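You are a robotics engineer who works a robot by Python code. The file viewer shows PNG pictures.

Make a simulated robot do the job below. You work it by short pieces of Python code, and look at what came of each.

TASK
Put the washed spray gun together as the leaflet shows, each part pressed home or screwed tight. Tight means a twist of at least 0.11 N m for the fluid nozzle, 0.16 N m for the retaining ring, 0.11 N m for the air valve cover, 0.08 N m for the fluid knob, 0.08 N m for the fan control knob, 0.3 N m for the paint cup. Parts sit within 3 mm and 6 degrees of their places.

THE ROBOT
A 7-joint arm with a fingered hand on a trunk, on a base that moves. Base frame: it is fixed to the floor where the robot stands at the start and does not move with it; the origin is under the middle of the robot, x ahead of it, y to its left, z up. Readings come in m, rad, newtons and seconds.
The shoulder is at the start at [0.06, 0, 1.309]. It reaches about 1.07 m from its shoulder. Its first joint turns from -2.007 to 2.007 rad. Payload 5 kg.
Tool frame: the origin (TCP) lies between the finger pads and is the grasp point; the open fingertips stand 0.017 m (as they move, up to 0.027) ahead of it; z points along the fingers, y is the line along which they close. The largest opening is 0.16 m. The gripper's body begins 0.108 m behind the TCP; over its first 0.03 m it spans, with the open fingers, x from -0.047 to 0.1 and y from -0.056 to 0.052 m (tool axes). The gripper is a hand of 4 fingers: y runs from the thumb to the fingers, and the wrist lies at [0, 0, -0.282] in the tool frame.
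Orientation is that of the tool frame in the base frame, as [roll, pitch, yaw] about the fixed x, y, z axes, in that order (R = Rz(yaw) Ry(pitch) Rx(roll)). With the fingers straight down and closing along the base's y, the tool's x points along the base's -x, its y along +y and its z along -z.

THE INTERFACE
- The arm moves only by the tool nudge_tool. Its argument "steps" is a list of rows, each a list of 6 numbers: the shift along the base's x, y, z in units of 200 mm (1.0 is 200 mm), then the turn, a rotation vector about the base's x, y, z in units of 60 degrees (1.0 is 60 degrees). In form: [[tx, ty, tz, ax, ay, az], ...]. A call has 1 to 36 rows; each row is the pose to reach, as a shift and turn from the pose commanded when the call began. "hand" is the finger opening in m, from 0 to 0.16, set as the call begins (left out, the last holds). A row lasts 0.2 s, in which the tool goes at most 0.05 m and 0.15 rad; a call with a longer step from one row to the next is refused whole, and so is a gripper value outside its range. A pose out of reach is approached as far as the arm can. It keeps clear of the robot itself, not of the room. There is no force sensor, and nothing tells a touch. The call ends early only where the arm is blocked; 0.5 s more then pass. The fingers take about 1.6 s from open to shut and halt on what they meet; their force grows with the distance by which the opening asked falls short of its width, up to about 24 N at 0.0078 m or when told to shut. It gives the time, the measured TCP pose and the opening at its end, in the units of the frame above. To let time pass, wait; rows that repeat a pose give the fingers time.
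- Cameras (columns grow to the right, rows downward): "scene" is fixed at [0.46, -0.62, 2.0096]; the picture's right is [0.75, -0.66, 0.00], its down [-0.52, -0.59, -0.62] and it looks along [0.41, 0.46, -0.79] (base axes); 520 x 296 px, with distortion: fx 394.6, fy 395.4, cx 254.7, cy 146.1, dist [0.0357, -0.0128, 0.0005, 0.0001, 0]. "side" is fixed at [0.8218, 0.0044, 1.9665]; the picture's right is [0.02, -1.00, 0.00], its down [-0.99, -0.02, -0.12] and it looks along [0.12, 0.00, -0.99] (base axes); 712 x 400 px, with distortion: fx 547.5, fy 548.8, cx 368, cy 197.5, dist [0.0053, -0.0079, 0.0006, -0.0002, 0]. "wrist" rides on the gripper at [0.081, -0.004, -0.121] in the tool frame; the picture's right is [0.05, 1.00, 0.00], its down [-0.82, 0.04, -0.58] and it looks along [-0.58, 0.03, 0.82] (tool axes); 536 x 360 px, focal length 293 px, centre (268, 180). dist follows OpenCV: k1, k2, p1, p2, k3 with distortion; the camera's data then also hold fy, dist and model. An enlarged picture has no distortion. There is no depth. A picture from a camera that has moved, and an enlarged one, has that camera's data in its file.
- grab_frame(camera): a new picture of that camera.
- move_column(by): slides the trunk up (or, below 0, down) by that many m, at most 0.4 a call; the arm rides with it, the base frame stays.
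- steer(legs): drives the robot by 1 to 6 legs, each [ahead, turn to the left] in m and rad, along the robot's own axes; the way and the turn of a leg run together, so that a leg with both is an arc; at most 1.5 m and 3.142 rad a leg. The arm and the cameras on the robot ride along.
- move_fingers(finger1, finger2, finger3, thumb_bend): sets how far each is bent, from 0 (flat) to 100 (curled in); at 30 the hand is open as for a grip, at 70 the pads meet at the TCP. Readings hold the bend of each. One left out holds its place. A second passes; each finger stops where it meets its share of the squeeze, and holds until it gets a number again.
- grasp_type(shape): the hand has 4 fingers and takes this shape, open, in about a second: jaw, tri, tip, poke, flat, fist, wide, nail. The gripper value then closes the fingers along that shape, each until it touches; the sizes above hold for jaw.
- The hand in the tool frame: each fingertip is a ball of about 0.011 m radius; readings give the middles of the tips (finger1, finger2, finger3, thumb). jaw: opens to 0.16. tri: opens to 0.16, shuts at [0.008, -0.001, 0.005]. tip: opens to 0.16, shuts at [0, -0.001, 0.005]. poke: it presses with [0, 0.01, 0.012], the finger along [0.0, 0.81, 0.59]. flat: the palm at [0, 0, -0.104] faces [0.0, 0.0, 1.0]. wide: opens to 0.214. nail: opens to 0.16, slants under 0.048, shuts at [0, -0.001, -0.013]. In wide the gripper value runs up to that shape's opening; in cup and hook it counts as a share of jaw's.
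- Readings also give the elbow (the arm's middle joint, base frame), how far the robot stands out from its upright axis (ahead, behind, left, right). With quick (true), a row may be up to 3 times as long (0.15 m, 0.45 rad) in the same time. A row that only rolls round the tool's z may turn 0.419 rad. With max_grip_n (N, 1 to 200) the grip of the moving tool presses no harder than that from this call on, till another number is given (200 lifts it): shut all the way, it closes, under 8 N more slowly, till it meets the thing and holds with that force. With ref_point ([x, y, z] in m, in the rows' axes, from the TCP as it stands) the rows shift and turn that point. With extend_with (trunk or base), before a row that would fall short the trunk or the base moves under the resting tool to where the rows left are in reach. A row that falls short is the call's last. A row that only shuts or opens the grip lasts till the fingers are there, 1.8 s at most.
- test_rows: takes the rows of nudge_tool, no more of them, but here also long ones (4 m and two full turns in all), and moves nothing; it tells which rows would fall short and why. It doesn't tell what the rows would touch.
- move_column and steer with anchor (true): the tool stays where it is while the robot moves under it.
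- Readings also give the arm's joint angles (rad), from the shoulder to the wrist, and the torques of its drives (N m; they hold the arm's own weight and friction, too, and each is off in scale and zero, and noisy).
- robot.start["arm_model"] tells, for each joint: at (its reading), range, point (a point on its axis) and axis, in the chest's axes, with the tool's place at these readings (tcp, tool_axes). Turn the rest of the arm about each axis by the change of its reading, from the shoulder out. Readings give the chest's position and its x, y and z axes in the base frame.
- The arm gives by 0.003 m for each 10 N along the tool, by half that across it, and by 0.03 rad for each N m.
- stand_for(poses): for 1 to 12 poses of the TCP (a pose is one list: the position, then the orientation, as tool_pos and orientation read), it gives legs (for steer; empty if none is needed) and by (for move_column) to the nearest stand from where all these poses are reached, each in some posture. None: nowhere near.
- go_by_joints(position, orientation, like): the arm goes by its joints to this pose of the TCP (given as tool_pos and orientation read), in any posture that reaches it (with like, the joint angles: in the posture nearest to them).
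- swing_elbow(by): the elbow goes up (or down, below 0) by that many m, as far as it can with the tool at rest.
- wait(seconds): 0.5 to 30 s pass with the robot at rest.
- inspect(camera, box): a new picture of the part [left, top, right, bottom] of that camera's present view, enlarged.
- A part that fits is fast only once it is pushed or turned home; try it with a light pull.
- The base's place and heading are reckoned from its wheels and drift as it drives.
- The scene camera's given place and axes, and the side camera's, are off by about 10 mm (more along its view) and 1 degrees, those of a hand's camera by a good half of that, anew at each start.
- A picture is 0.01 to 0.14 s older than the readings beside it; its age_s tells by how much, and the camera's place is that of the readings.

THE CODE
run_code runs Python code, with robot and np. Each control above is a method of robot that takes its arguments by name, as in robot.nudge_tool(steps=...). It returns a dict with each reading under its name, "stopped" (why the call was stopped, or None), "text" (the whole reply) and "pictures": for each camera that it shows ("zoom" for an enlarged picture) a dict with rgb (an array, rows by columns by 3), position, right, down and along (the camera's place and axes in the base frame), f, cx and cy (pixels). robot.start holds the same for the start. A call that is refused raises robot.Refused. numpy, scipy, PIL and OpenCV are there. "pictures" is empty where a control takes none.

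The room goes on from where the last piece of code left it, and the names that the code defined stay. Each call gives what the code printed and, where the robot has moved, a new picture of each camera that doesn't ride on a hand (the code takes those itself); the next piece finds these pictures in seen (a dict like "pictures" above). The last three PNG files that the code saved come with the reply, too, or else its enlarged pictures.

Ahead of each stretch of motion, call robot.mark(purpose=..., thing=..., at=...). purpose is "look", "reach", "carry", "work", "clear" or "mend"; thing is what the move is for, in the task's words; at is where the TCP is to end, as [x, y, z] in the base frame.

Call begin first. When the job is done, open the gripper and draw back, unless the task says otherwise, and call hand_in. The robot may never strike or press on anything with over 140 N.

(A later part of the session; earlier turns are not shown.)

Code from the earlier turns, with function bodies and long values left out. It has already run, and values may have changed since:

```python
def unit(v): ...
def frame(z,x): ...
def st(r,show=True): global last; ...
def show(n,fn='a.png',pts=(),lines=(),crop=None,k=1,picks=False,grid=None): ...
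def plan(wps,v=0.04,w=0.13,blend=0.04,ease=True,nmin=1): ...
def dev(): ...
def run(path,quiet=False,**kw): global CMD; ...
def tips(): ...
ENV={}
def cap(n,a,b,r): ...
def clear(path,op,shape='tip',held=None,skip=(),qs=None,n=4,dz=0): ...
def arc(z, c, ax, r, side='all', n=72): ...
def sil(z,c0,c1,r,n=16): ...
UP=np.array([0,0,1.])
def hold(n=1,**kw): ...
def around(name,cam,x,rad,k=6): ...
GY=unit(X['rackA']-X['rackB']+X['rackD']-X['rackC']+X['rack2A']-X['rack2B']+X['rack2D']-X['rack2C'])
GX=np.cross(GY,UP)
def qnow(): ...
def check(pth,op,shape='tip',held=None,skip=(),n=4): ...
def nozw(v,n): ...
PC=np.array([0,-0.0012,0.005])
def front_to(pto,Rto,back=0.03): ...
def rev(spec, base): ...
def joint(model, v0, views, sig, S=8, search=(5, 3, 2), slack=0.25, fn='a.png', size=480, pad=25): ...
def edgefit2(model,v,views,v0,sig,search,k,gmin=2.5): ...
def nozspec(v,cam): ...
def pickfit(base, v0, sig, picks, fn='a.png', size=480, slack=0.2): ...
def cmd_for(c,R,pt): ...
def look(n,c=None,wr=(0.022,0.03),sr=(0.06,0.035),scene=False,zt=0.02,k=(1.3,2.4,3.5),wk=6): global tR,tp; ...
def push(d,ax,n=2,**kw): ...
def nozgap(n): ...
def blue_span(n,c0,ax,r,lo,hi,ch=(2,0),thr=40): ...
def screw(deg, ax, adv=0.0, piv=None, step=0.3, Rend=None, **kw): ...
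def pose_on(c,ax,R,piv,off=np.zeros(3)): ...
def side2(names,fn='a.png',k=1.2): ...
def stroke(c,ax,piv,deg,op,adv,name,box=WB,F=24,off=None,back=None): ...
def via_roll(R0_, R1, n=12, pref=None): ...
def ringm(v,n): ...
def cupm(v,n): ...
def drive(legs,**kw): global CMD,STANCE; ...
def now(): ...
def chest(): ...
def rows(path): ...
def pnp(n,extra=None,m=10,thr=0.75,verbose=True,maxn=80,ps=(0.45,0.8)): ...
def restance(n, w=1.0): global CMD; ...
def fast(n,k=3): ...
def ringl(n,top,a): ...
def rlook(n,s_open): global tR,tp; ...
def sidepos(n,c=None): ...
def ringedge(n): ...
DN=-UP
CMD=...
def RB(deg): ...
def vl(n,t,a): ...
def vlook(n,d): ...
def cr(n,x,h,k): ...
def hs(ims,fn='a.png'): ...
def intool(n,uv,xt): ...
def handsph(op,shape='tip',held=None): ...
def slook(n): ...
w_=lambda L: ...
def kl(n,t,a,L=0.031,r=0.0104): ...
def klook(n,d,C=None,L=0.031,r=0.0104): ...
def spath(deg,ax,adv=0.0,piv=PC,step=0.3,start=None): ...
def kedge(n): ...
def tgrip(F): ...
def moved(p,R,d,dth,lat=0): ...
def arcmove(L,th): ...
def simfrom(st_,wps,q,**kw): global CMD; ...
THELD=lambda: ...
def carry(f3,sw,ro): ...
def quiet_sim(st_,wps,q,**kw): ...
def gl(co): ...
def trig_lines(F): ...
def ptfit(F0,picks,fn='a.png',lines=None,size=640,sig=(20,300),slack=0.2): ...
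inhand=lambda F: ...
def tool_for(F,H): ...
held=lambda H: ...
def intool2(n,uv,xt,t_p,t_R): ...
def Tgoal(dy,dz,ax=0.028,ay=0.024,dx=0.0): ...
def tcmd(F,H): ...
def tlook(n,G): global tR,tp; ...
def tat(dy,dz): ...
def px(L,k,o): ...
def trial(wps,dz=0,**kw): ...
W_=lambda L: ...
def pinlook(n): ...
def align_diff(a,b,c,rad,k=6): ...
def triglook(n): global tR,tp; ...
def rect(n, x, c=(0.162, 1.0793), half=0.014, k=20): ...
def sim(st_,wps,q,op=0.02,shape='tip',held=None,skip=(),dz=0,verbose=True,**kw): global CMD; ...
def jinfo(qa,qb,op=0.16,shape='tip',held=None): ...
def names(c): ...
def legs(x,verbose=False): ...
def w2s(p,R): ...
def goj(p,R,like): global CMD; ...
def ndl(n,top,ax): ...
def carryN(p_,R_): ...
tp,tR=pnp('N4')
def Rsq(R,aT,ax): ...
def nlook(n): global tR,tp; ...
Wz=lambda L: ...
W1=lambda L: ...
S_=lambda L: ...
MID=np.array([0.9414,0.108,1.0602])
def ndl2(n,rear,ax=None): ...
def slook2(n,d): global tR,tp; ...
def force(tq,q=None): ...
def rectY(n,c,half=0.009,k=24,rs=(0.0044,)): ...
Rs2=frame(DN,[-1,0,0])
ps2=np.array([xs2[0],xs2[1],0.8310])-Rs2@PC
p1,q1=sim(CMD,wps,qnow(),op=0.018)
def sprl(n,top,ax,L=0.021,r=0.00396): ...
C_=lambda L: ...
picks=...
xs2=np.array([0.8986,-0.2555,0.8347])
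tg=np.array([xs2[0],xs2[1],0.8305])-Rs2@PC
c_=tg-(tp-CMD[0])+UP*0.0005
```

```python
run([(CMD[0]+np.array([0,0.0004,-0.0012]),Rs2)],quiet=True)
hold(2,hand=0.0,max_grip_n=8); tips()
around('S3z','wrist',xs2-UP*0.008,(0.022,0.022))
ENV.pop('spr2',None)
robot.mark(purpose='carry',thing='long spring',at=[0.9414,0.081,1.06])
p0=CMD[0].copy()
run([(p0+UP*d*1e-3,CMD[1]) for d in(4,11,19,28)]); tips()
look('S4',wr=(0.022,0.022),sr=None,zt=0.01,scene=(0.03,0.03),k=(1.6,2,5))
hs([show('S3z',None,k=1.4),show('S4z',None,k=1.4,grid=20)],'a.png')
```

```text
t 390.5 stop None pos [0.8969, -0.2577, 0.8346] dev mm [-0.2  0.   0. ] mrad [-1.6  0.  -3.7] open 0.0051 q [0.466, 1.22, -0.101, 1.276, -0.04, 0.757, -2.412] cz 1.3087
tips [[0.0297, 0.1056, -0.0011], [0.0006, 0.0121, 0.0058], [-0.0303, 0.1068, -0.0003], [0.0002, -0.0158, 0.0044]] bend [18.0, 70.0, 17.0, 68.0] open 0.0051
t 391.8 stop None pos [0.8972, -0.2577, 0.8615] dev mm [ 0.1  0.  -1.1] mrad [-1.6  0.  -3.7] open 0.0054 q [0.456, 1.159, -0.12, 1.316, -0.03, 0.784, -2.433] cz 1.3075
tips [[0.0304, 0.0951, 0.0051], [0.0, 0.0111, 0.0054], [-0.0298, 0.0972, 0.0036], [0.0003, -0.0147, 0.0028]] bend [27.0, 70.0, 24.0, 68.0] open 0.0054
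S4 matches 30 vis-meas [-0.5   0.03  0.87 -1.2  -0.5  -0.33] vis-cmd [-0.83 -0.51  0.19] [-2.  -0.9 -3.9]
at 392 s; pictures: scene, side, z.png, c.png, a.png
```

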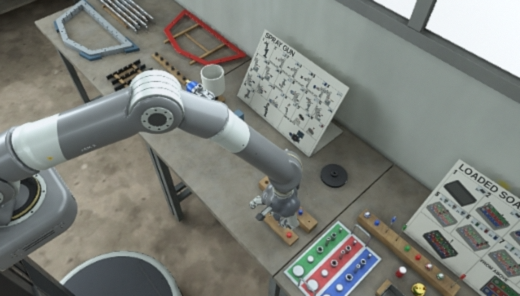

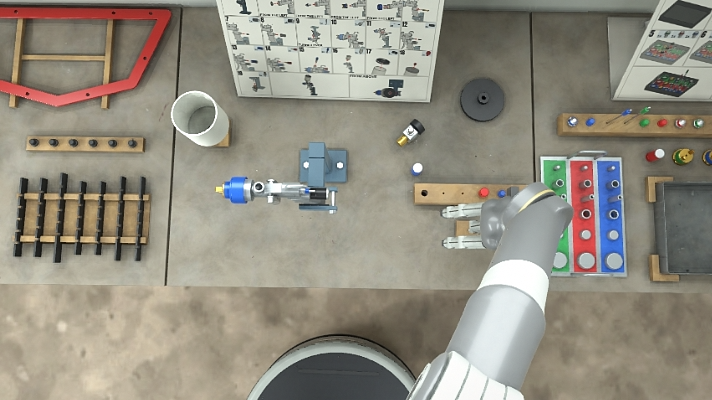

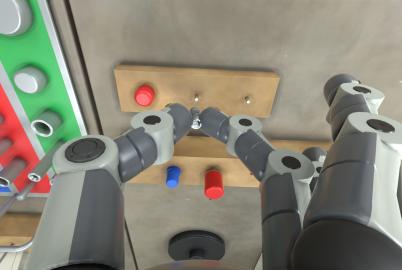

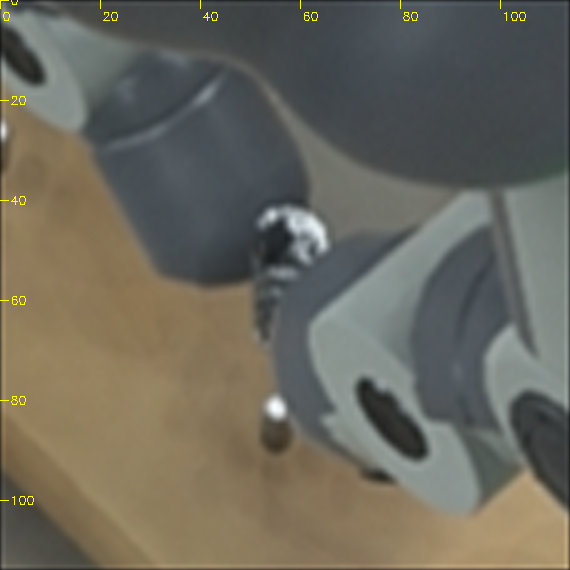

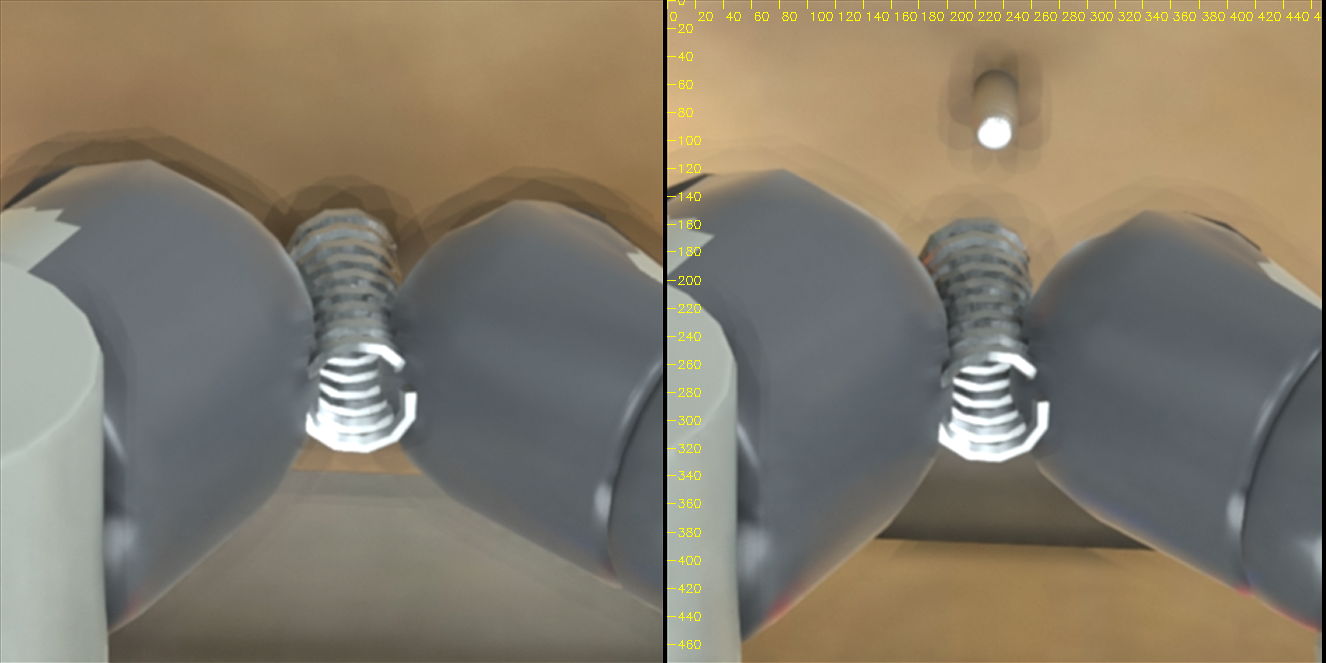

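```python
rT=intool('S4z',(233,290),0.0); fT=intool('S4z',(219.5,189),0.0); saT=unit(fT-rT); print(rT*1000,fT*1000,saT,np.linalg.norm(fT-rT))
RS1=Rsq(RB(12),saT,GY); STEM=MID-GY*0.0160
preS=STEM-GY*0.006-RS1@fT-np.array([-0.0005,0.0005,0])
g_,_=via_roll(CMD[1],RS1); hsp=np.array([np.r_[fT-saT*0.004,0.004]])
wps=[(CMD[0]+np.array([0.002,0.01,0.04]),g_(0.02)),(np.array([0.915,-0.15,0.98]),g_(0.4)),(preS-GY*0.04,g_(0.98)),(preS,RS1)]
pth=plan(wps); check(pth,0.008,'tip',hsp)
run(pth)
def sprlook(n):
    global tp,tR
    fast(n); tp,tR=pnp(n); r_w=tp+tR@rT; f_w=tp+tR@fT; a_=tR@saT
    around(n+'z','wrist',MID-GY*0.022,(0.014,0.024)); around(n+'s','side',MID-GY*0.022,(0.03,0.016))
    L=lambda m:sprl(m,r_w,-a_,np.linalg.norm(fT-rT))+ndl2(m,MID-GY*0.0063)[2:]
    hs([show(n+'z',None,k=1.7,grid=20,lines=L(n+'z')),show(n+'s',None,k=6,grid=10,lines=L(n+'s'))],'a.png')
    import os; os.remove('z.png'); print('front-STEM',(np.array([GX,GY,UP])@(f_w-STEM)*1000).round(2),'axis',(np.array([GX,GY,UP])@a_*1000).round(1)); tips()
sprlook('S5')
```

```text
[0.     0.1359 0.9142] [ 0.     -1.4883 18.8578] [ 0.     -0.0901  0.9959] 0.018016956287564907
19 every row is in reach ik 0.0 minmargin [1.34 1.33 2.43 0.94 2.48 0.65 0.56] qend [ 0.54  1.35  0.14  1.19  0.38  2.16 -1.93]
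   [('stem_in', 'held', 18, 6), ('cover_in', 'thumb', 18, 10), ('needle_in', 'held', 18, 16), ('barrel', 'held', 18, 18)]
t 396.1 stop None pos [0.9423, 0.0626, 1.0611] dev mm [ 0.6 -0.7  0.9] mrad [2.9 3.7 2.5] open 0.0054 q [0.555, 1.36, 0.155, 1.178, 0.37, 2.152, -1.913] cz 1.3086
S5 matches 6 vis-meas [-0.46  0.26  0.08  0.15  0.36  0.47] vis-cmd [ 0.11 -0.7   0.78] [2.7 4.2 2.1]
front-STEM [ 0.56 -7.2   0.83] axis [  -2.1 1000.     2.8]
tips [[0.0304, 0.0951, 0.0051], [0.0, 0.0111, 0.0054], [-0.0298, 0.0972, 0.0036], [0.0003, -0.0147, 0.0028]] bend [27.0, 70.0, 24.0, 68.0] open 0.0054
at 396 s; pictures: scene, side, a.png
```

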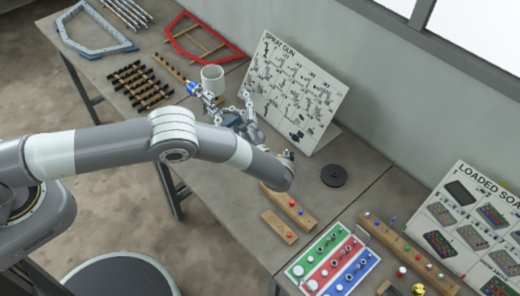

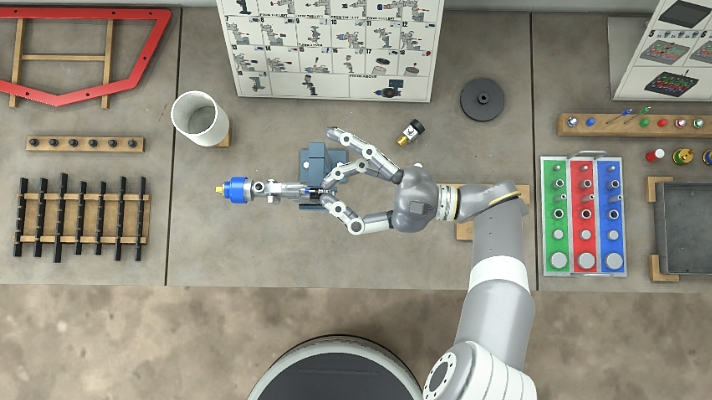

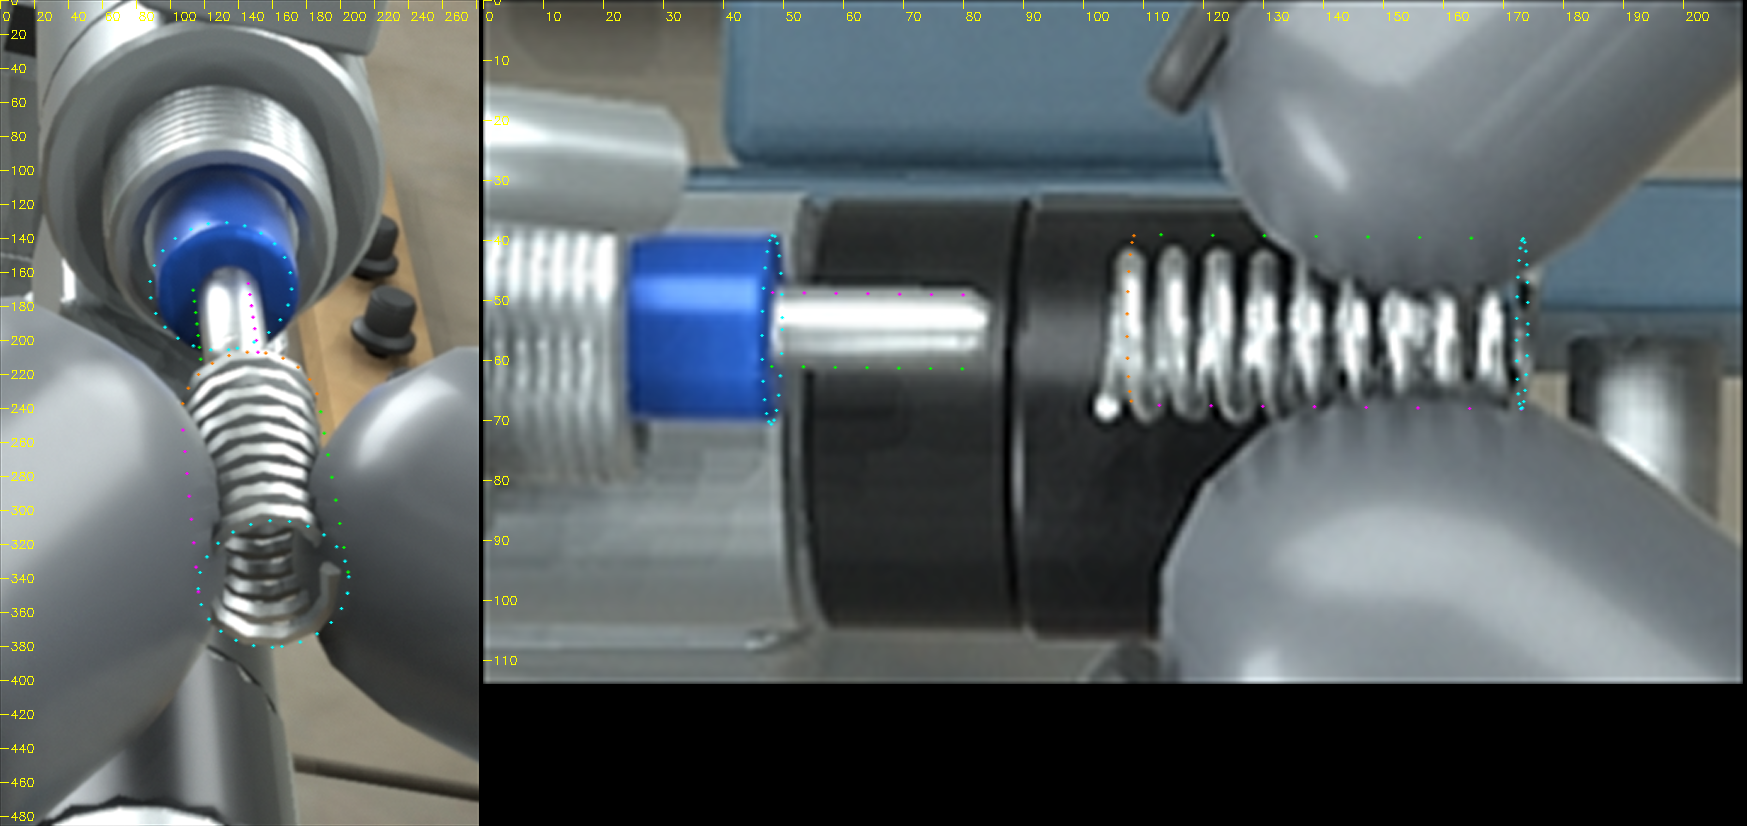

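```python
robot.mark(purpose='work',thing='long spring',at=[0.9414,0.081,1.06])
p0=CMD[0]+GX*0.0003-UP*0.0003; t1=np.array(last['joint torques'])
run([(p0+GY*d*1e-3,CMD[1]) for d in(3,6,9,12,14.5,16)])
sprlook('S6'); print(force(np.array(last['joint torques'])-t1))
```

```text
t 397.7 stop None pos [0.9431, 0.0782, 1.0597] dev mm [ 1.2 -1.1 -0.2] mrad [0.9 0.6 1.3] open 0.0062 q [0.525, 1.346, 0.138, 1.213, 0.408, 2.131, -1.925] cz 1.3092
S6 matches 3 vis-meas [-0.92  0.04 -0.17 -0.14  1.04  0.28] vis-cmd [-0.69 -1.65  0.09] [1.7 1.7 1.4]
front-STEM [ 0.07  7.85 -0.18] axis [  -1.4 1000.     1.7]
tips [[0.0304, 0.0951, 0.0051], [0.0, 0.0124, 0.0061], [-0.0298, 0.0972, 0.0036], [0.0003, -0.0147, 0.0028]] bend [27.0, 70.0, 24.0, 68.0] open 0.0062
(array([-1. ,  2.2, -1.2]), array([ 0.39,  0.59,  0.51, -0.05,  0.13,  0.5 ,  0.08]))
at 398 s; pictures: scene, side, a.png
```

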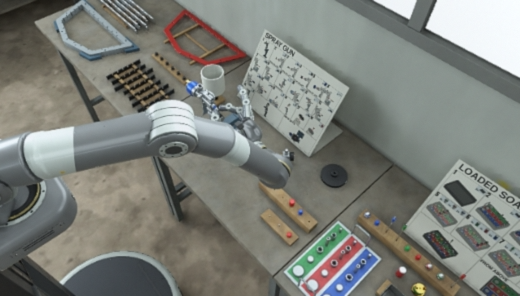

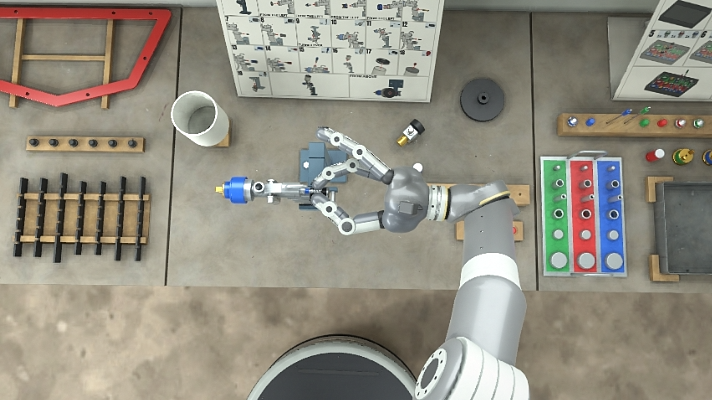

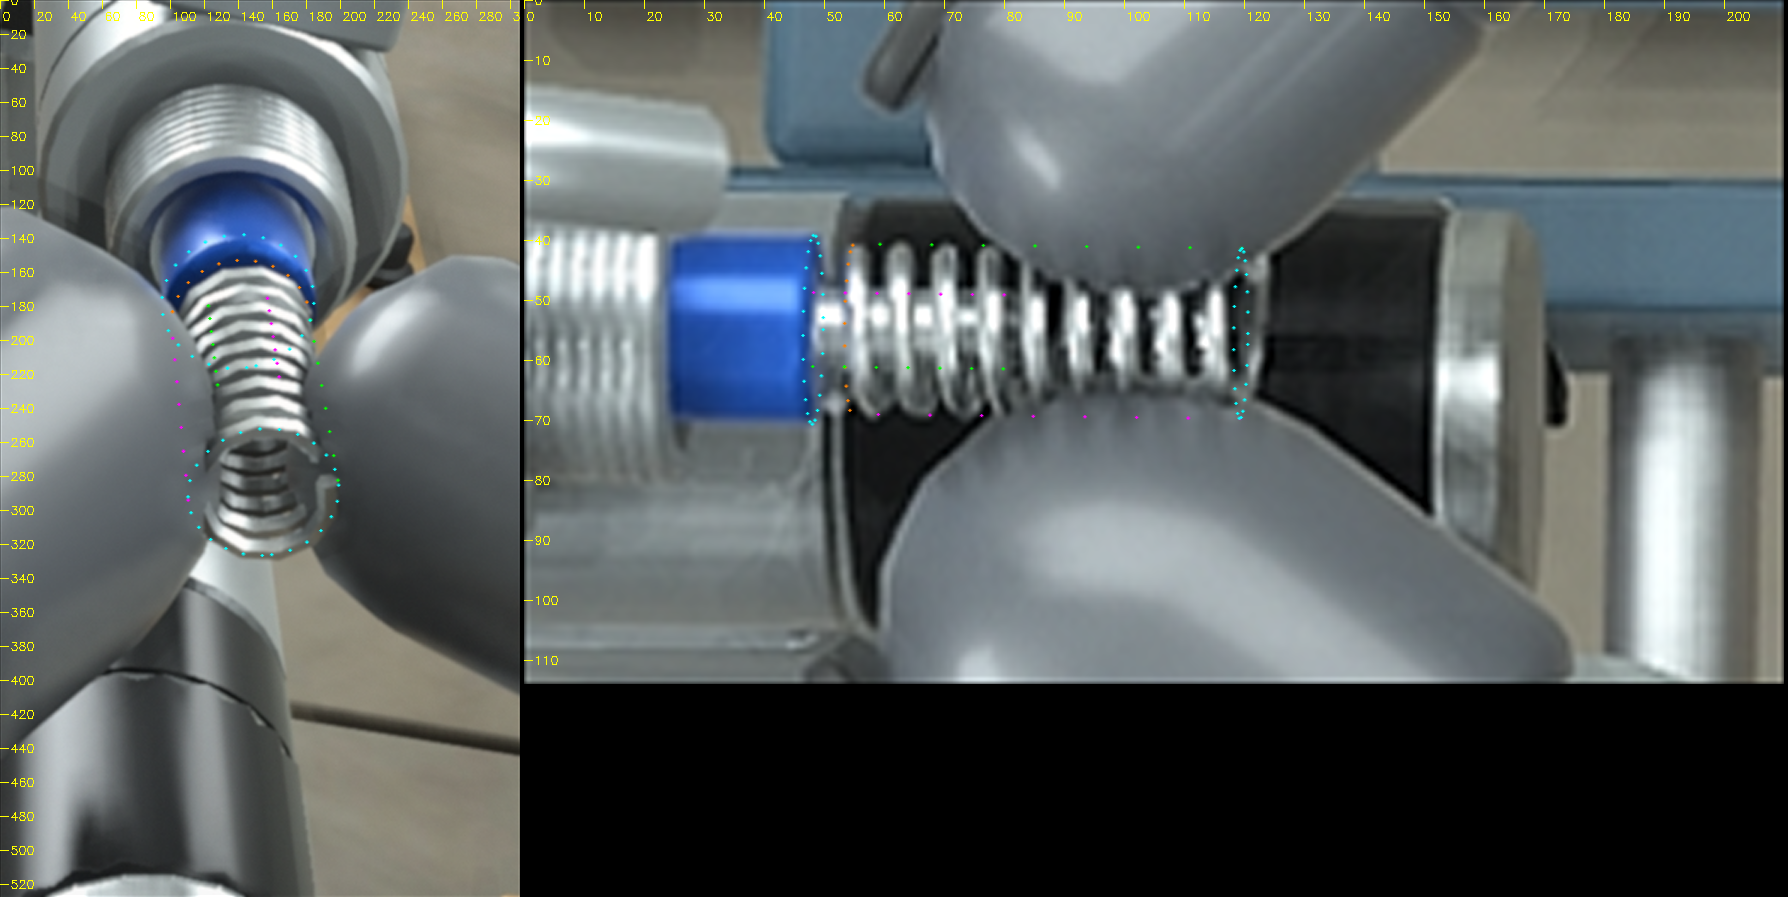

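```python
p0=CMD[0].copy()
run([(p0+GY*d*1e-3,CMD[1]) for d in(1.3,2.6)]); print(force(np.array(last['joint torques'])-t1))
around('S7s','side',MID-GY*0.022,(0.03,0.016))
show('S7s','b.png',k=6,grid=10)
```

```text
t 398.3 stop None pos [0.942, 0.0792, 1.0592] dev mm [ 0.1 -2.7 -0.7] mrad [ 1.7  3.7 -0.6] open 0.0062 q [0.524, 1.346, 0.138, 1.215, 0.412, 2.128, -1.925] cz 1.3091
(array([-0.5,  4.8, -1.2]), array([ 0.18,  0.38,  0.2 , -0.03,  0.14,  0.45,  0.02]))
at 398 s; pictures: scene, side, b.png
```

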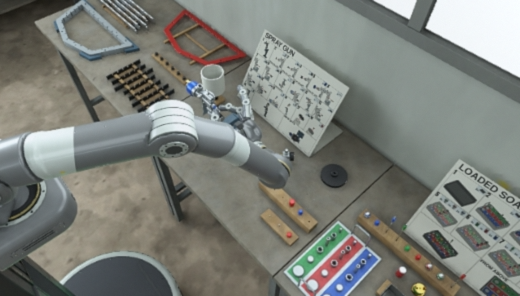

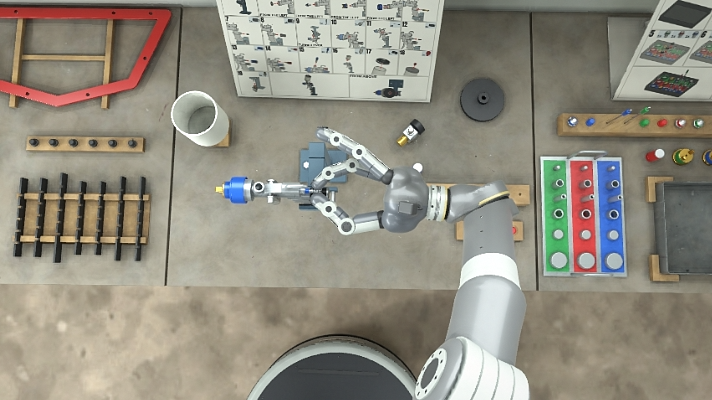

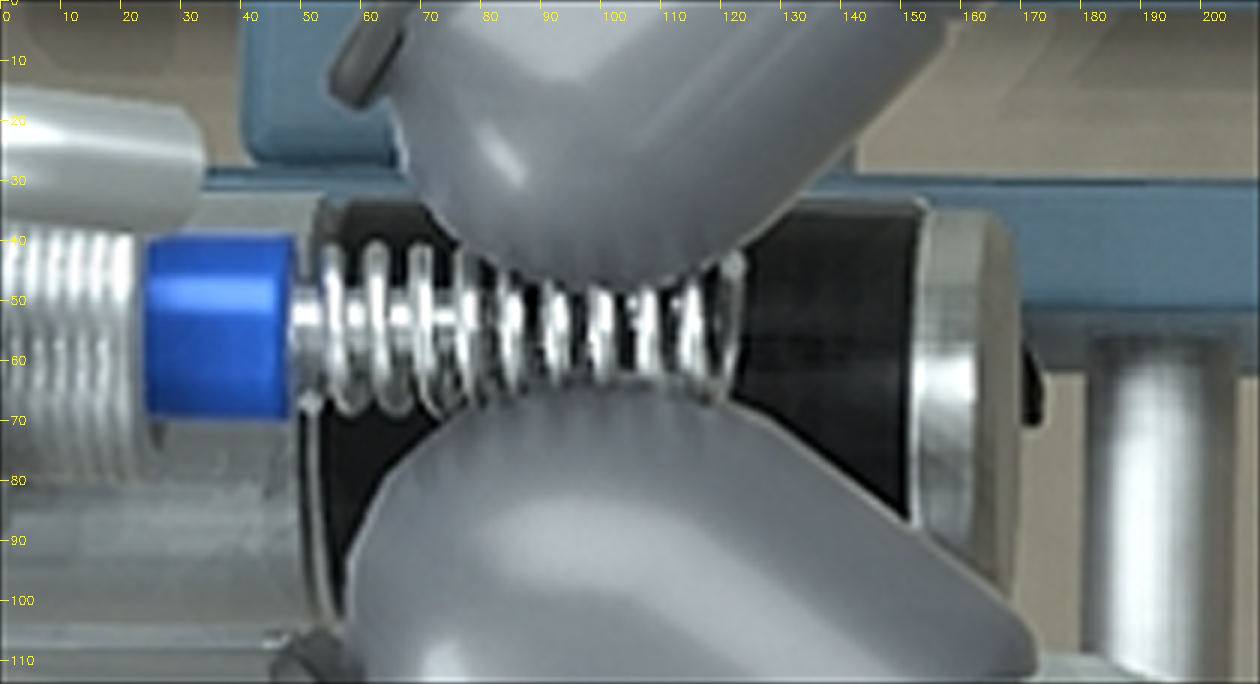

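```python
robot.mark(purpose='clear',thing='long spring',at=[0.9414,0.055,1.06])
p0=CMD[0].copy()
run([(p0-GY*d*1e-3,CMD[1]) for d in(1.5,2.5,3,10,22)],hand=0.03)
sprlook('S8')
hs([rectY('S8z',MID,rs=(0.0055,)),rectY('S8z',MID-GY*0.0267,rs=(0.00396,)),show('S8s',None,k=3.7)],'b.png')
```

```text
t 399.7 stop None pos [0.9423, 0.06, 1.0603] dev mm [0.3 0.1 0.4] mrad [0.5 1.6 5.3] open 0.0308 q [0.553, 1.363, 0.145, 1.168, 0.365, 2.166, -1.922] cz 1.3092
S8 matches 12 vis-meas [-0.5  -0.    0.14  0.18  0.53 -0.79] vis-cmd [ 0.3  -0.66  0.45] [1.4 2.5 2.4]
front-STEM [  1.05 -10.56   0.17] axis [  -2.4 1000.     1.5]
tips [[0.0306, 0.1216, -0.0132], [-0.0004, 0.0258, 0.0068], [-0.0303, 0.121, -0.0124], [0.0001, -0.027, 0.0023]] bend [3.0, 63.0, 3.0, 62.0] open 0.0308
at 400 s; pictures: scene, side, a.png, b.png
```

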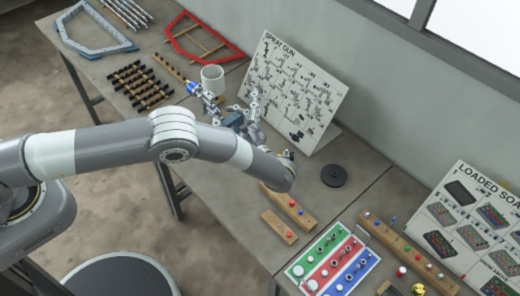

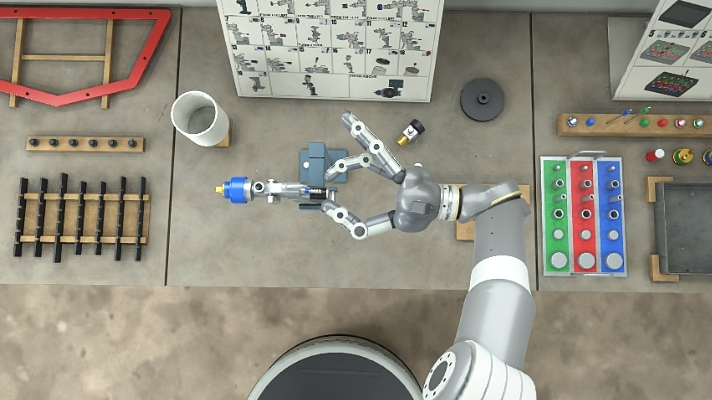

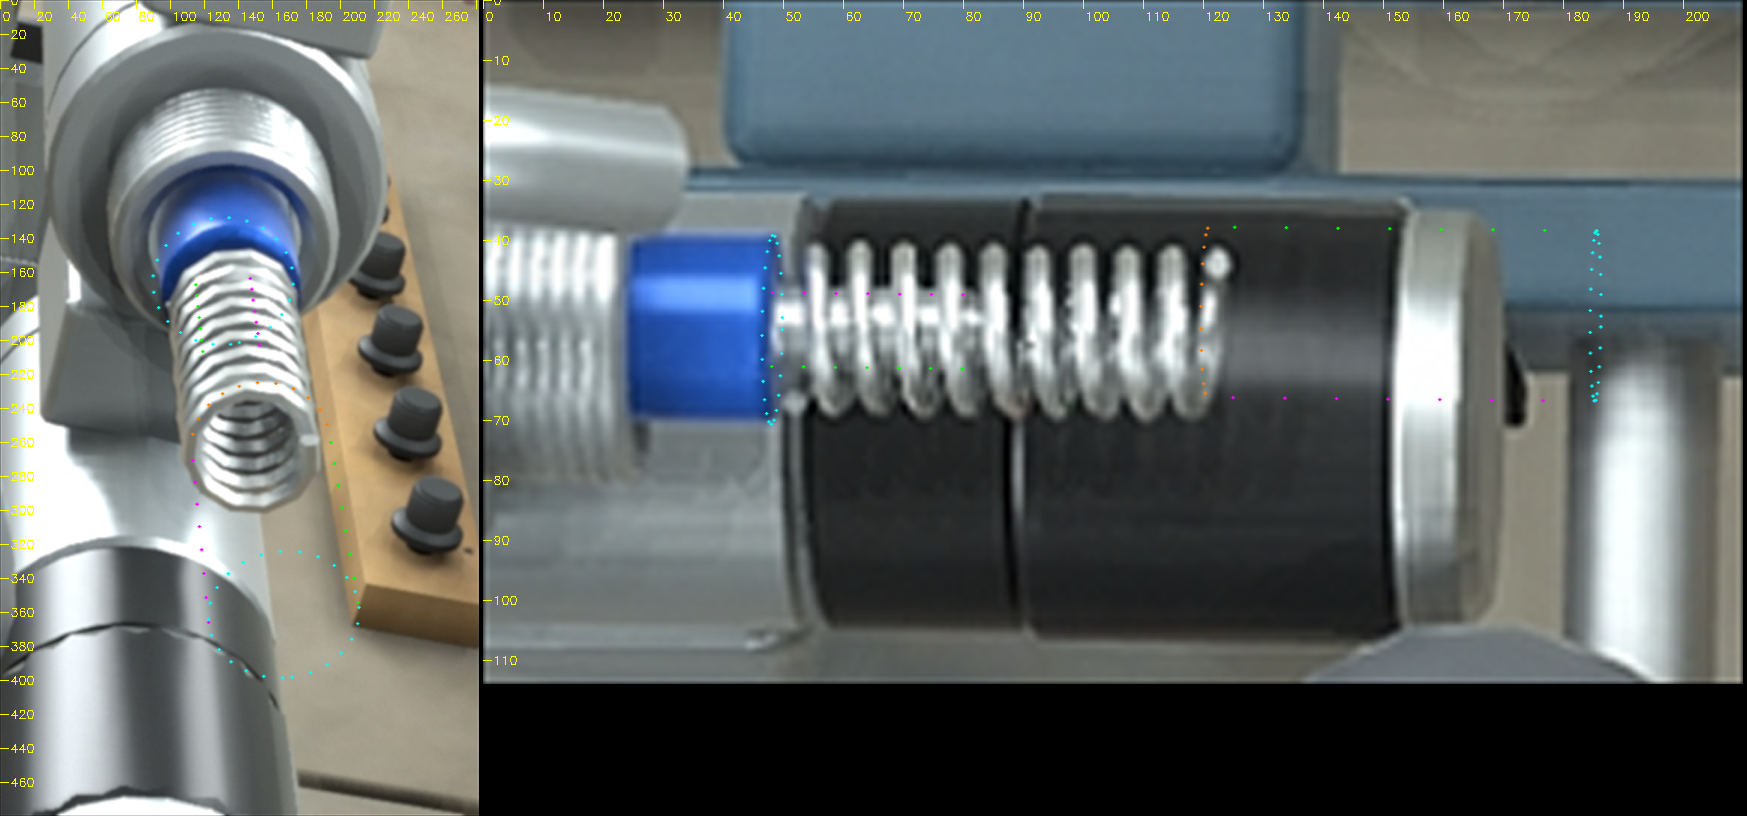

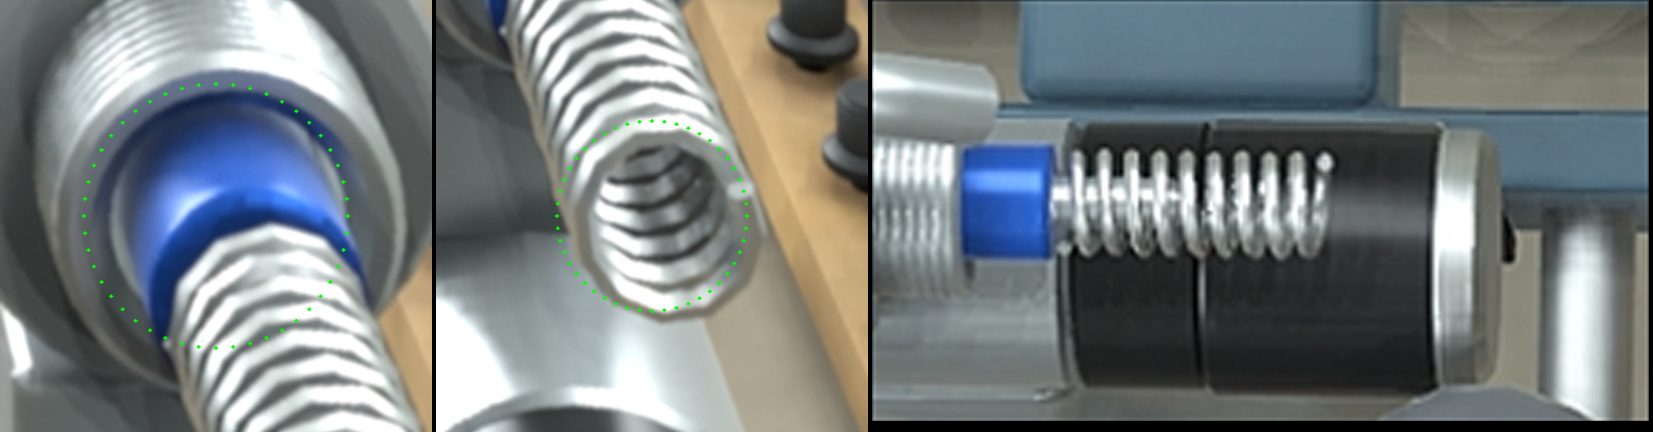

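```python
MID=np.array([0.9416,0.108,1.0600]); cap('spr2_in',MID-GY*0.01,MID-GY*0.0235,0.004)
xk=np.array([1.025,-0.100,0.840])
around('fk_s','side',xk-UP*0.02,(0.025,0.025)); around('fk_c','scene',xk-UP*0.02,(0.03,0.04))
hs([show('fk_s',None,k=5,grid=10),show('fk_c',None,k=5.5,grid=10)],'a.png')
print(ENV['reg'],ENV['fluid'],ENV['plate'])
```

```text
('v', array([ 1.0986, -0.0848]), 0.036, np.float64(0.6975469715747233), np.float64(0.876)) ('v', array([ 1.0247, -0.1007]), 0.0105, np.float64(0.6999774180346218), np.float64(0.8391548665128102)) ('b', array([0.9975, 0.05  , 0.7975]), array([1.0685, 0.151 , 0.812 ]))
at 400 s; pictures: a.png
```

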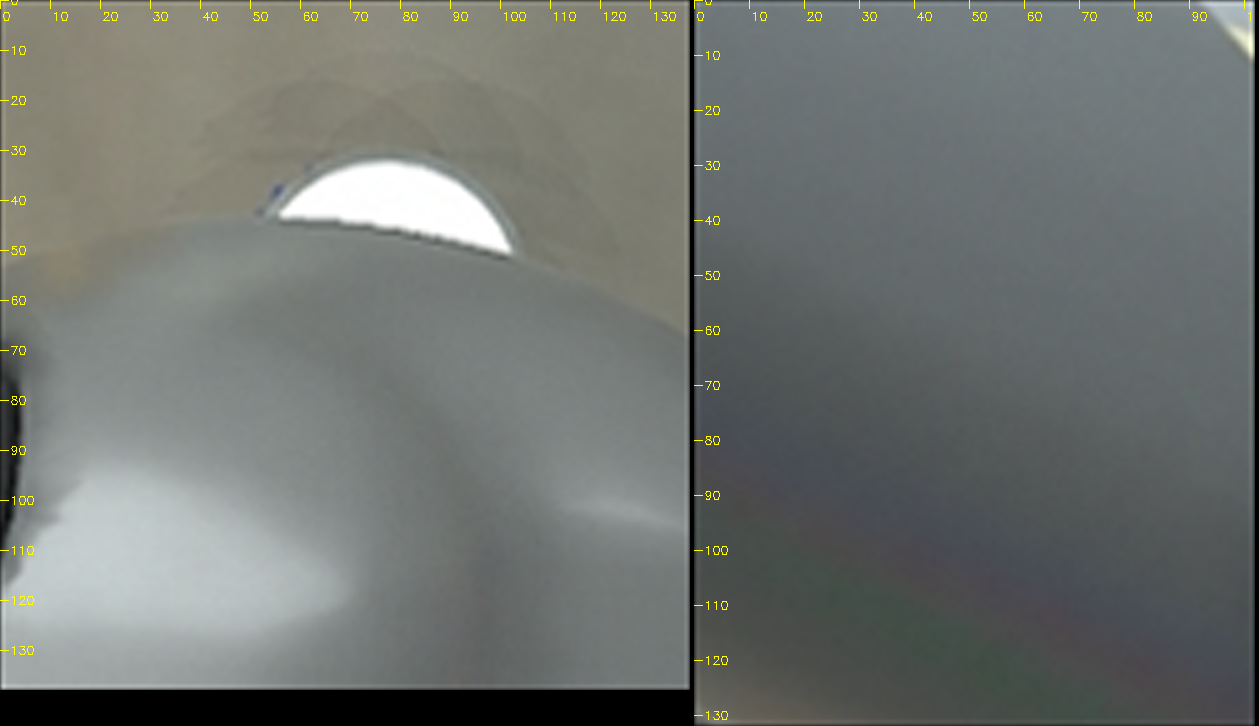

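```python
def Rdn(phi): return frame(DN,[-np.sin(np.radians(phi)),np.cos(np.radians(phi)),0])
for phi in(60,70,80,90):
    Rk=Rdn(phi); pk=np.array([xk[0],xk[1],0.8335])-Rk@PC
    f_,roll=via_roll(CMD[1],Rk)
    wps=[(CMD[0]+np.array([0.002,-0.04,0.0]),f_(0.05)),(np.array([1.01,-0.09,0.97]),f_(0.75)),(pk+UP*0.07,Rk),(pk+UP*0.03,Rk)]
    print(phi); p1,q1=sim(CMD,wps,qnow(),op=0.032)
    print('  ',clear([(pk,Rk)],0.032,'tip',None,('fluid',),n=3),clear([(pk,Rk)],0.018,'tip',np.array([[0,0,0,0.001]]),('fluid',),n=3))
```

```text
60
17 ik 0.0 m [1.38 1.35 2.27 0.87 2.52 0.69 1.06] qend [ 0.1   1.3  -0.29  1.02  0.11  1.01 -1.77] [('reg', 'f2', 16, 12), ('fluid', 'thumb', 16, 17), ('cover_in', 'thumb', 0, 23)]
   [('reg', 'f3', 0, 5), ('rack', 'thumb', 0, 7), ('table', 'thumb', 0, 22)] [('reg', 'spare', 0, 0), ('rack', 'thumb', 0, 11), ('table', 'thumb', 0, 22)]
70
18 ik 0.0 m [1.38 1.35 2.32 0.83 2.52 0.7  0.99] qend [ 0.12  1.29 -0.24  1.03  0.04  1.   -1.91] [('reg', 'f2', 17, 17), ('fluid', 'thumb', 17, 17), ('cover_in', 'thumb', 0, 23)]
   [('rack', 'thumb', 0, 11), ('reg', 'f2', 0, 14), ('table', 'thumb', 0, 22)] [('reg', 'spare', 0, 14), ('rack', 'thumb', 0, 14), ('table', 'thumb', 0, 22)]
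80
18 ik 0.0 m [1.38 1.34 2.37 0.8  2.52 0.7  0.89] qend [ 0.15  1.28 -0.19  1.03 -0.02  0.99 -2.05] [('fluid', 'thumb', 17, 17), ('reg', 'f2', 17, 22), ('cover_in', 'thumb', 0, 23)]
   [('rack', 'thumb', 0, 16), ('reg', 'f2', 0, 21), ('table', 'thumb', 0, 22)] [('rack', 'thumb', 0, 17), ('reg', 'f2', 0, 20), ('table', 'thumb', 0, 22)]
90
19 ik 0.0 m [1.37 1.33 2.43 0.76 2.53 0.7  0.78] qend [ 0.17  1.28 -0.14  1.03 -0.09  0.98 -2.19] [('fluid', 'thumb', 18, 18), ('cover_in', 'thumb', 0, 23), ('reg', 'f2', 18, 27)]
   [('rack', 'thumb', 0, 21), ('table', 'thumb', 0, 22), ('reg', 'f2', 0, 26)] [('rack', 'thumb', 0, 21), ('table', 'thumb', 0, 22), ('reg', 'f2', 0, 25)]
at 400 s; pictures: none, as the robot has not moved
```

```python
Rk=Rdn(70); pk=np.array([xk[0],xk[1],0.8335])-Rk@PC
f_,roll=via_roll(CMD[1],Rk)
pth=plan([(CMD[0]+np.array([0.002,-0.04,0.0]),f_(0.05)),(np.array([1.01,-0.09,0.97]),f_(0.75)),(pk+UP*0.07,Rk),(pk+UP*0.03,Rk)])
robot.mark(purpose='reach',thing='fluid knob',at=list(pk.round(4)))
run(pth,hand=0.032)
look('F1',c=xk-UP*0.015,wr=(0.022,0.028),sr=None,scene=(0.03,0.04),k=(1.7,2,5))
def knl(n,top,ax,L=0.04,r=0.0104): return sil(n,top-ax*0.004,top-ax*L,r,n=20)+[arc(n,top,ax,r-0.001,n=70),arc(n,top-ax*L,ax,r,'near',n=70)]
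show('F1z','a.png',k=1.7,grid=20,lines=knl('F1z',xk,UP)); print(tR.T@(xk-tp)*1000)
```

```text
t 403.7 stop None pos [1.0261, -0.1031, 0.8676] dev mm [ 1.6 -0.6 -0.9] mrad [ 0.8 -2.4 -1.6] open 0.0338 q [0.126, 1.292, -0.237, 1.025, 0.04, 1.0, -1.908] cz 1.3087
F1 matches 30 vis-meas [-0.57 -0.41  0.2  -0.54  0.67  0.45] vis-cmd [ 0.22 -1.01 -0.28] [ 1.5 -1.4 -0.3]
[ 0.5762 -0.3854 28.2188]
at 404 s; pictures: scene, side, z.png, c.png, a.png
```

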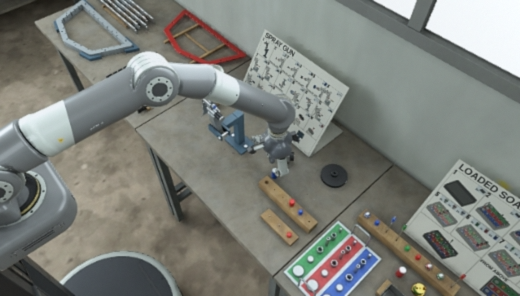

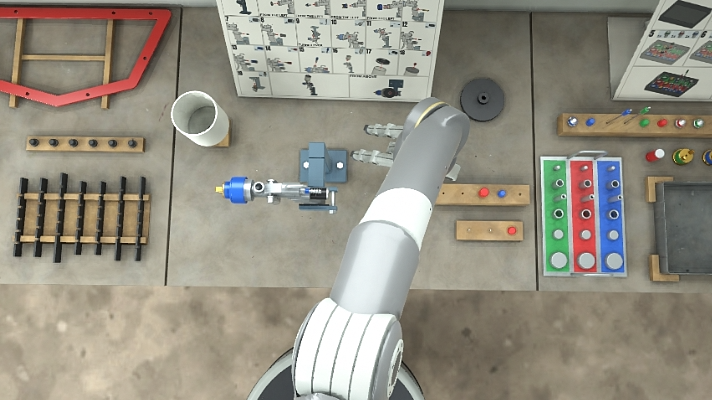

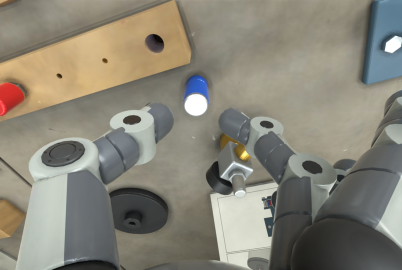

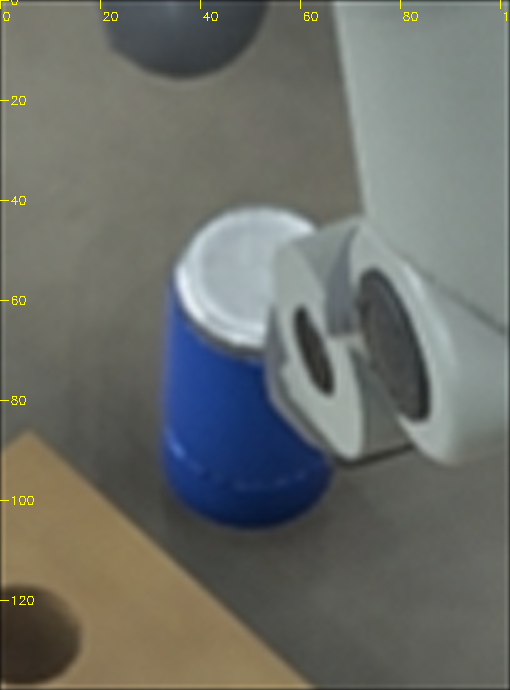

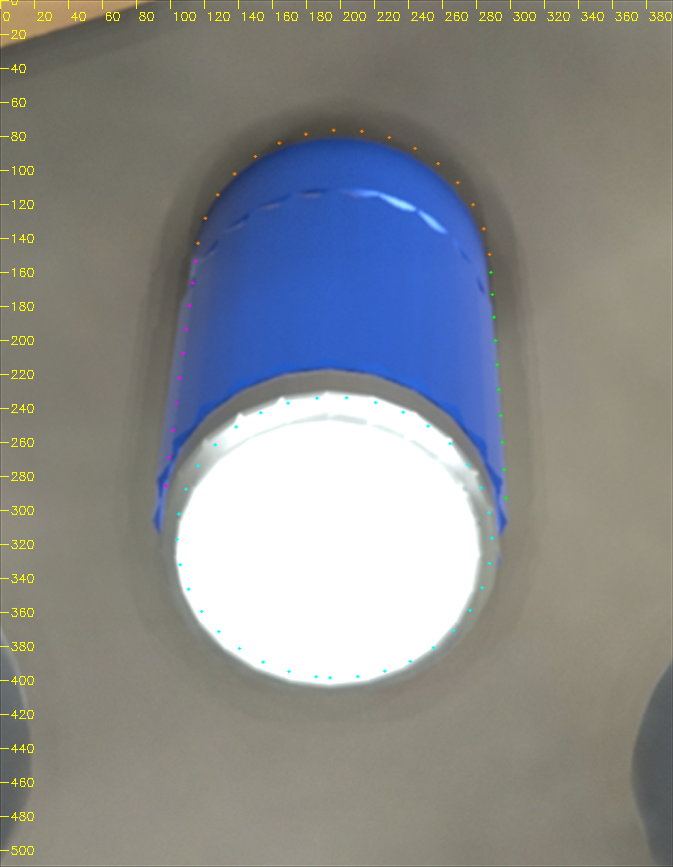

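```python
picks={'F1z':(1.7,[(lambda v:('a',0,v[5]),[(175,555),(480,555),(328,418),(330,686),(218,645),(437,648)]),
                   (lambda v:('a',v[2]-800.5,v[6],'near'),[(335,138),(240,175),(435,178)]),(lambda v:('s',6,28,v[7]),[(154,520),(507,522),(183,300),(492,310)]),
                   (lambda v:('a',v[8],v[9],'near'),[(330,369),(225,408),(435,410)])]),
       'F1c':(5,[(lambda v:('a',v[2]-800.5,v[6],'near'),[(248,527),(185,503),(310,503)]),(lambda v:('a',0,v[5]),[(255,208),(205,228),(186,275),(245,332)])]),
       'fk_s':(5,[(lambda v:('a',0,v[5]),[(388,160),(300,196),(480,198)])])}
v=pickfit(UP,np.r_[xk*1000,0,0,9,10,10.4,4,10],np.array([3,3,3,0.5,0.5,1,1,1,2,1]),picks)
```

```text
fit [1025.06 -100.37  841.53    0.07   -0.      9.02   10.06   10.61    6.37    9.05] sd [0.22 0.1  0.44 0.5  0.48 0.04 0.19 0.05 0.61 0.22] slack [ 0.   -0.02 -0.04  0.02  0.07 -0.14] 
 res [ 0.9 -0.3 -0.4 -0.8  0.5 -0.   0.8  0.2 -0.9  1.   0.9  0.2  0.3  0.3 -0.1 -0.2 -0.3  0.  -0.6 -0.5 -0.4  0.   0.   0.4 -0.1  0.3]
at 404 s; pictures: a.png
```

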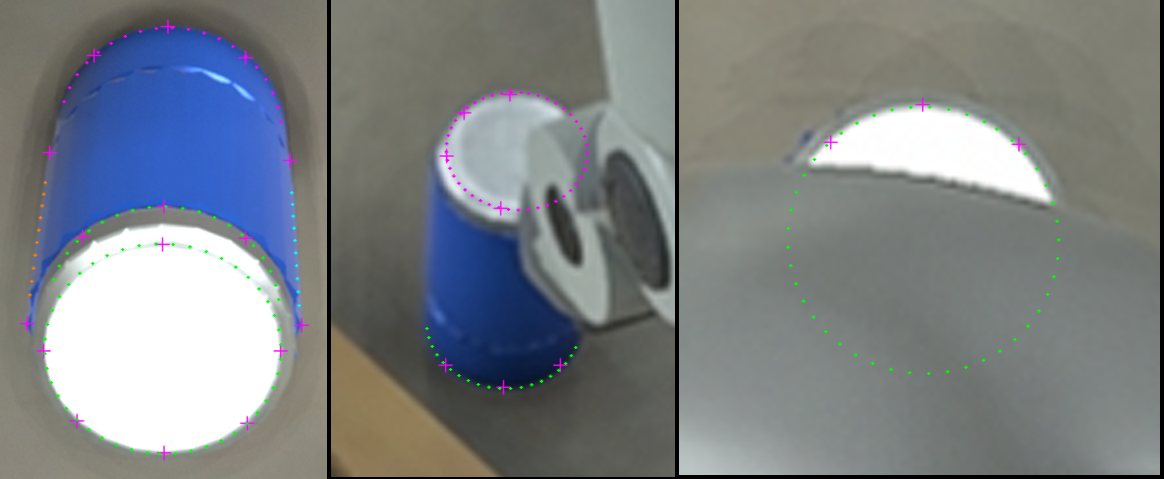

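```python
xk=np.array([1.0251,-0.1004,0.8415])
tg=xk-UP*0.0075-Rk@PC; c_=tg-(tp-CMD[0])
run(plan([(np.r_[c_[:2],CMD[0][2]-0.008],Rk),(c_,Rk)],v=0.012,blend=0.004))
look('F2',c=xk-UP*0.012,wr=(0.026,0.028),sr=None,k=(1.4,2,5))
show('F2z','a.png',k=1.4,grid=20,lines=knl('F2z',xk,UP,0.041,0.0102)); print(tR.T@(xk-tp)*1000)
```

```text
t 404.9 stop None pos [1.0259, -0.1011, 0.8392] dev mm [ 1.6  0.8 -0.1] mrad [ 0.8 -2.4 -1.6] open 0.0338 q [0.131, 1.351, -0.229, 0.981, 0.044, 0.977, -1.892] cz 1.3091
F2 matches 22 vis-meas [-0.84  0.05  0.34  1.05  0.25  0.22] vis-cmd [0.8  0.54 0.51] [ 1.6 -2.4 -0.2]
[ 0.004  -2.8434 -1.7129]
at 405 s; pictures: scene, side, z.png, a.png
```

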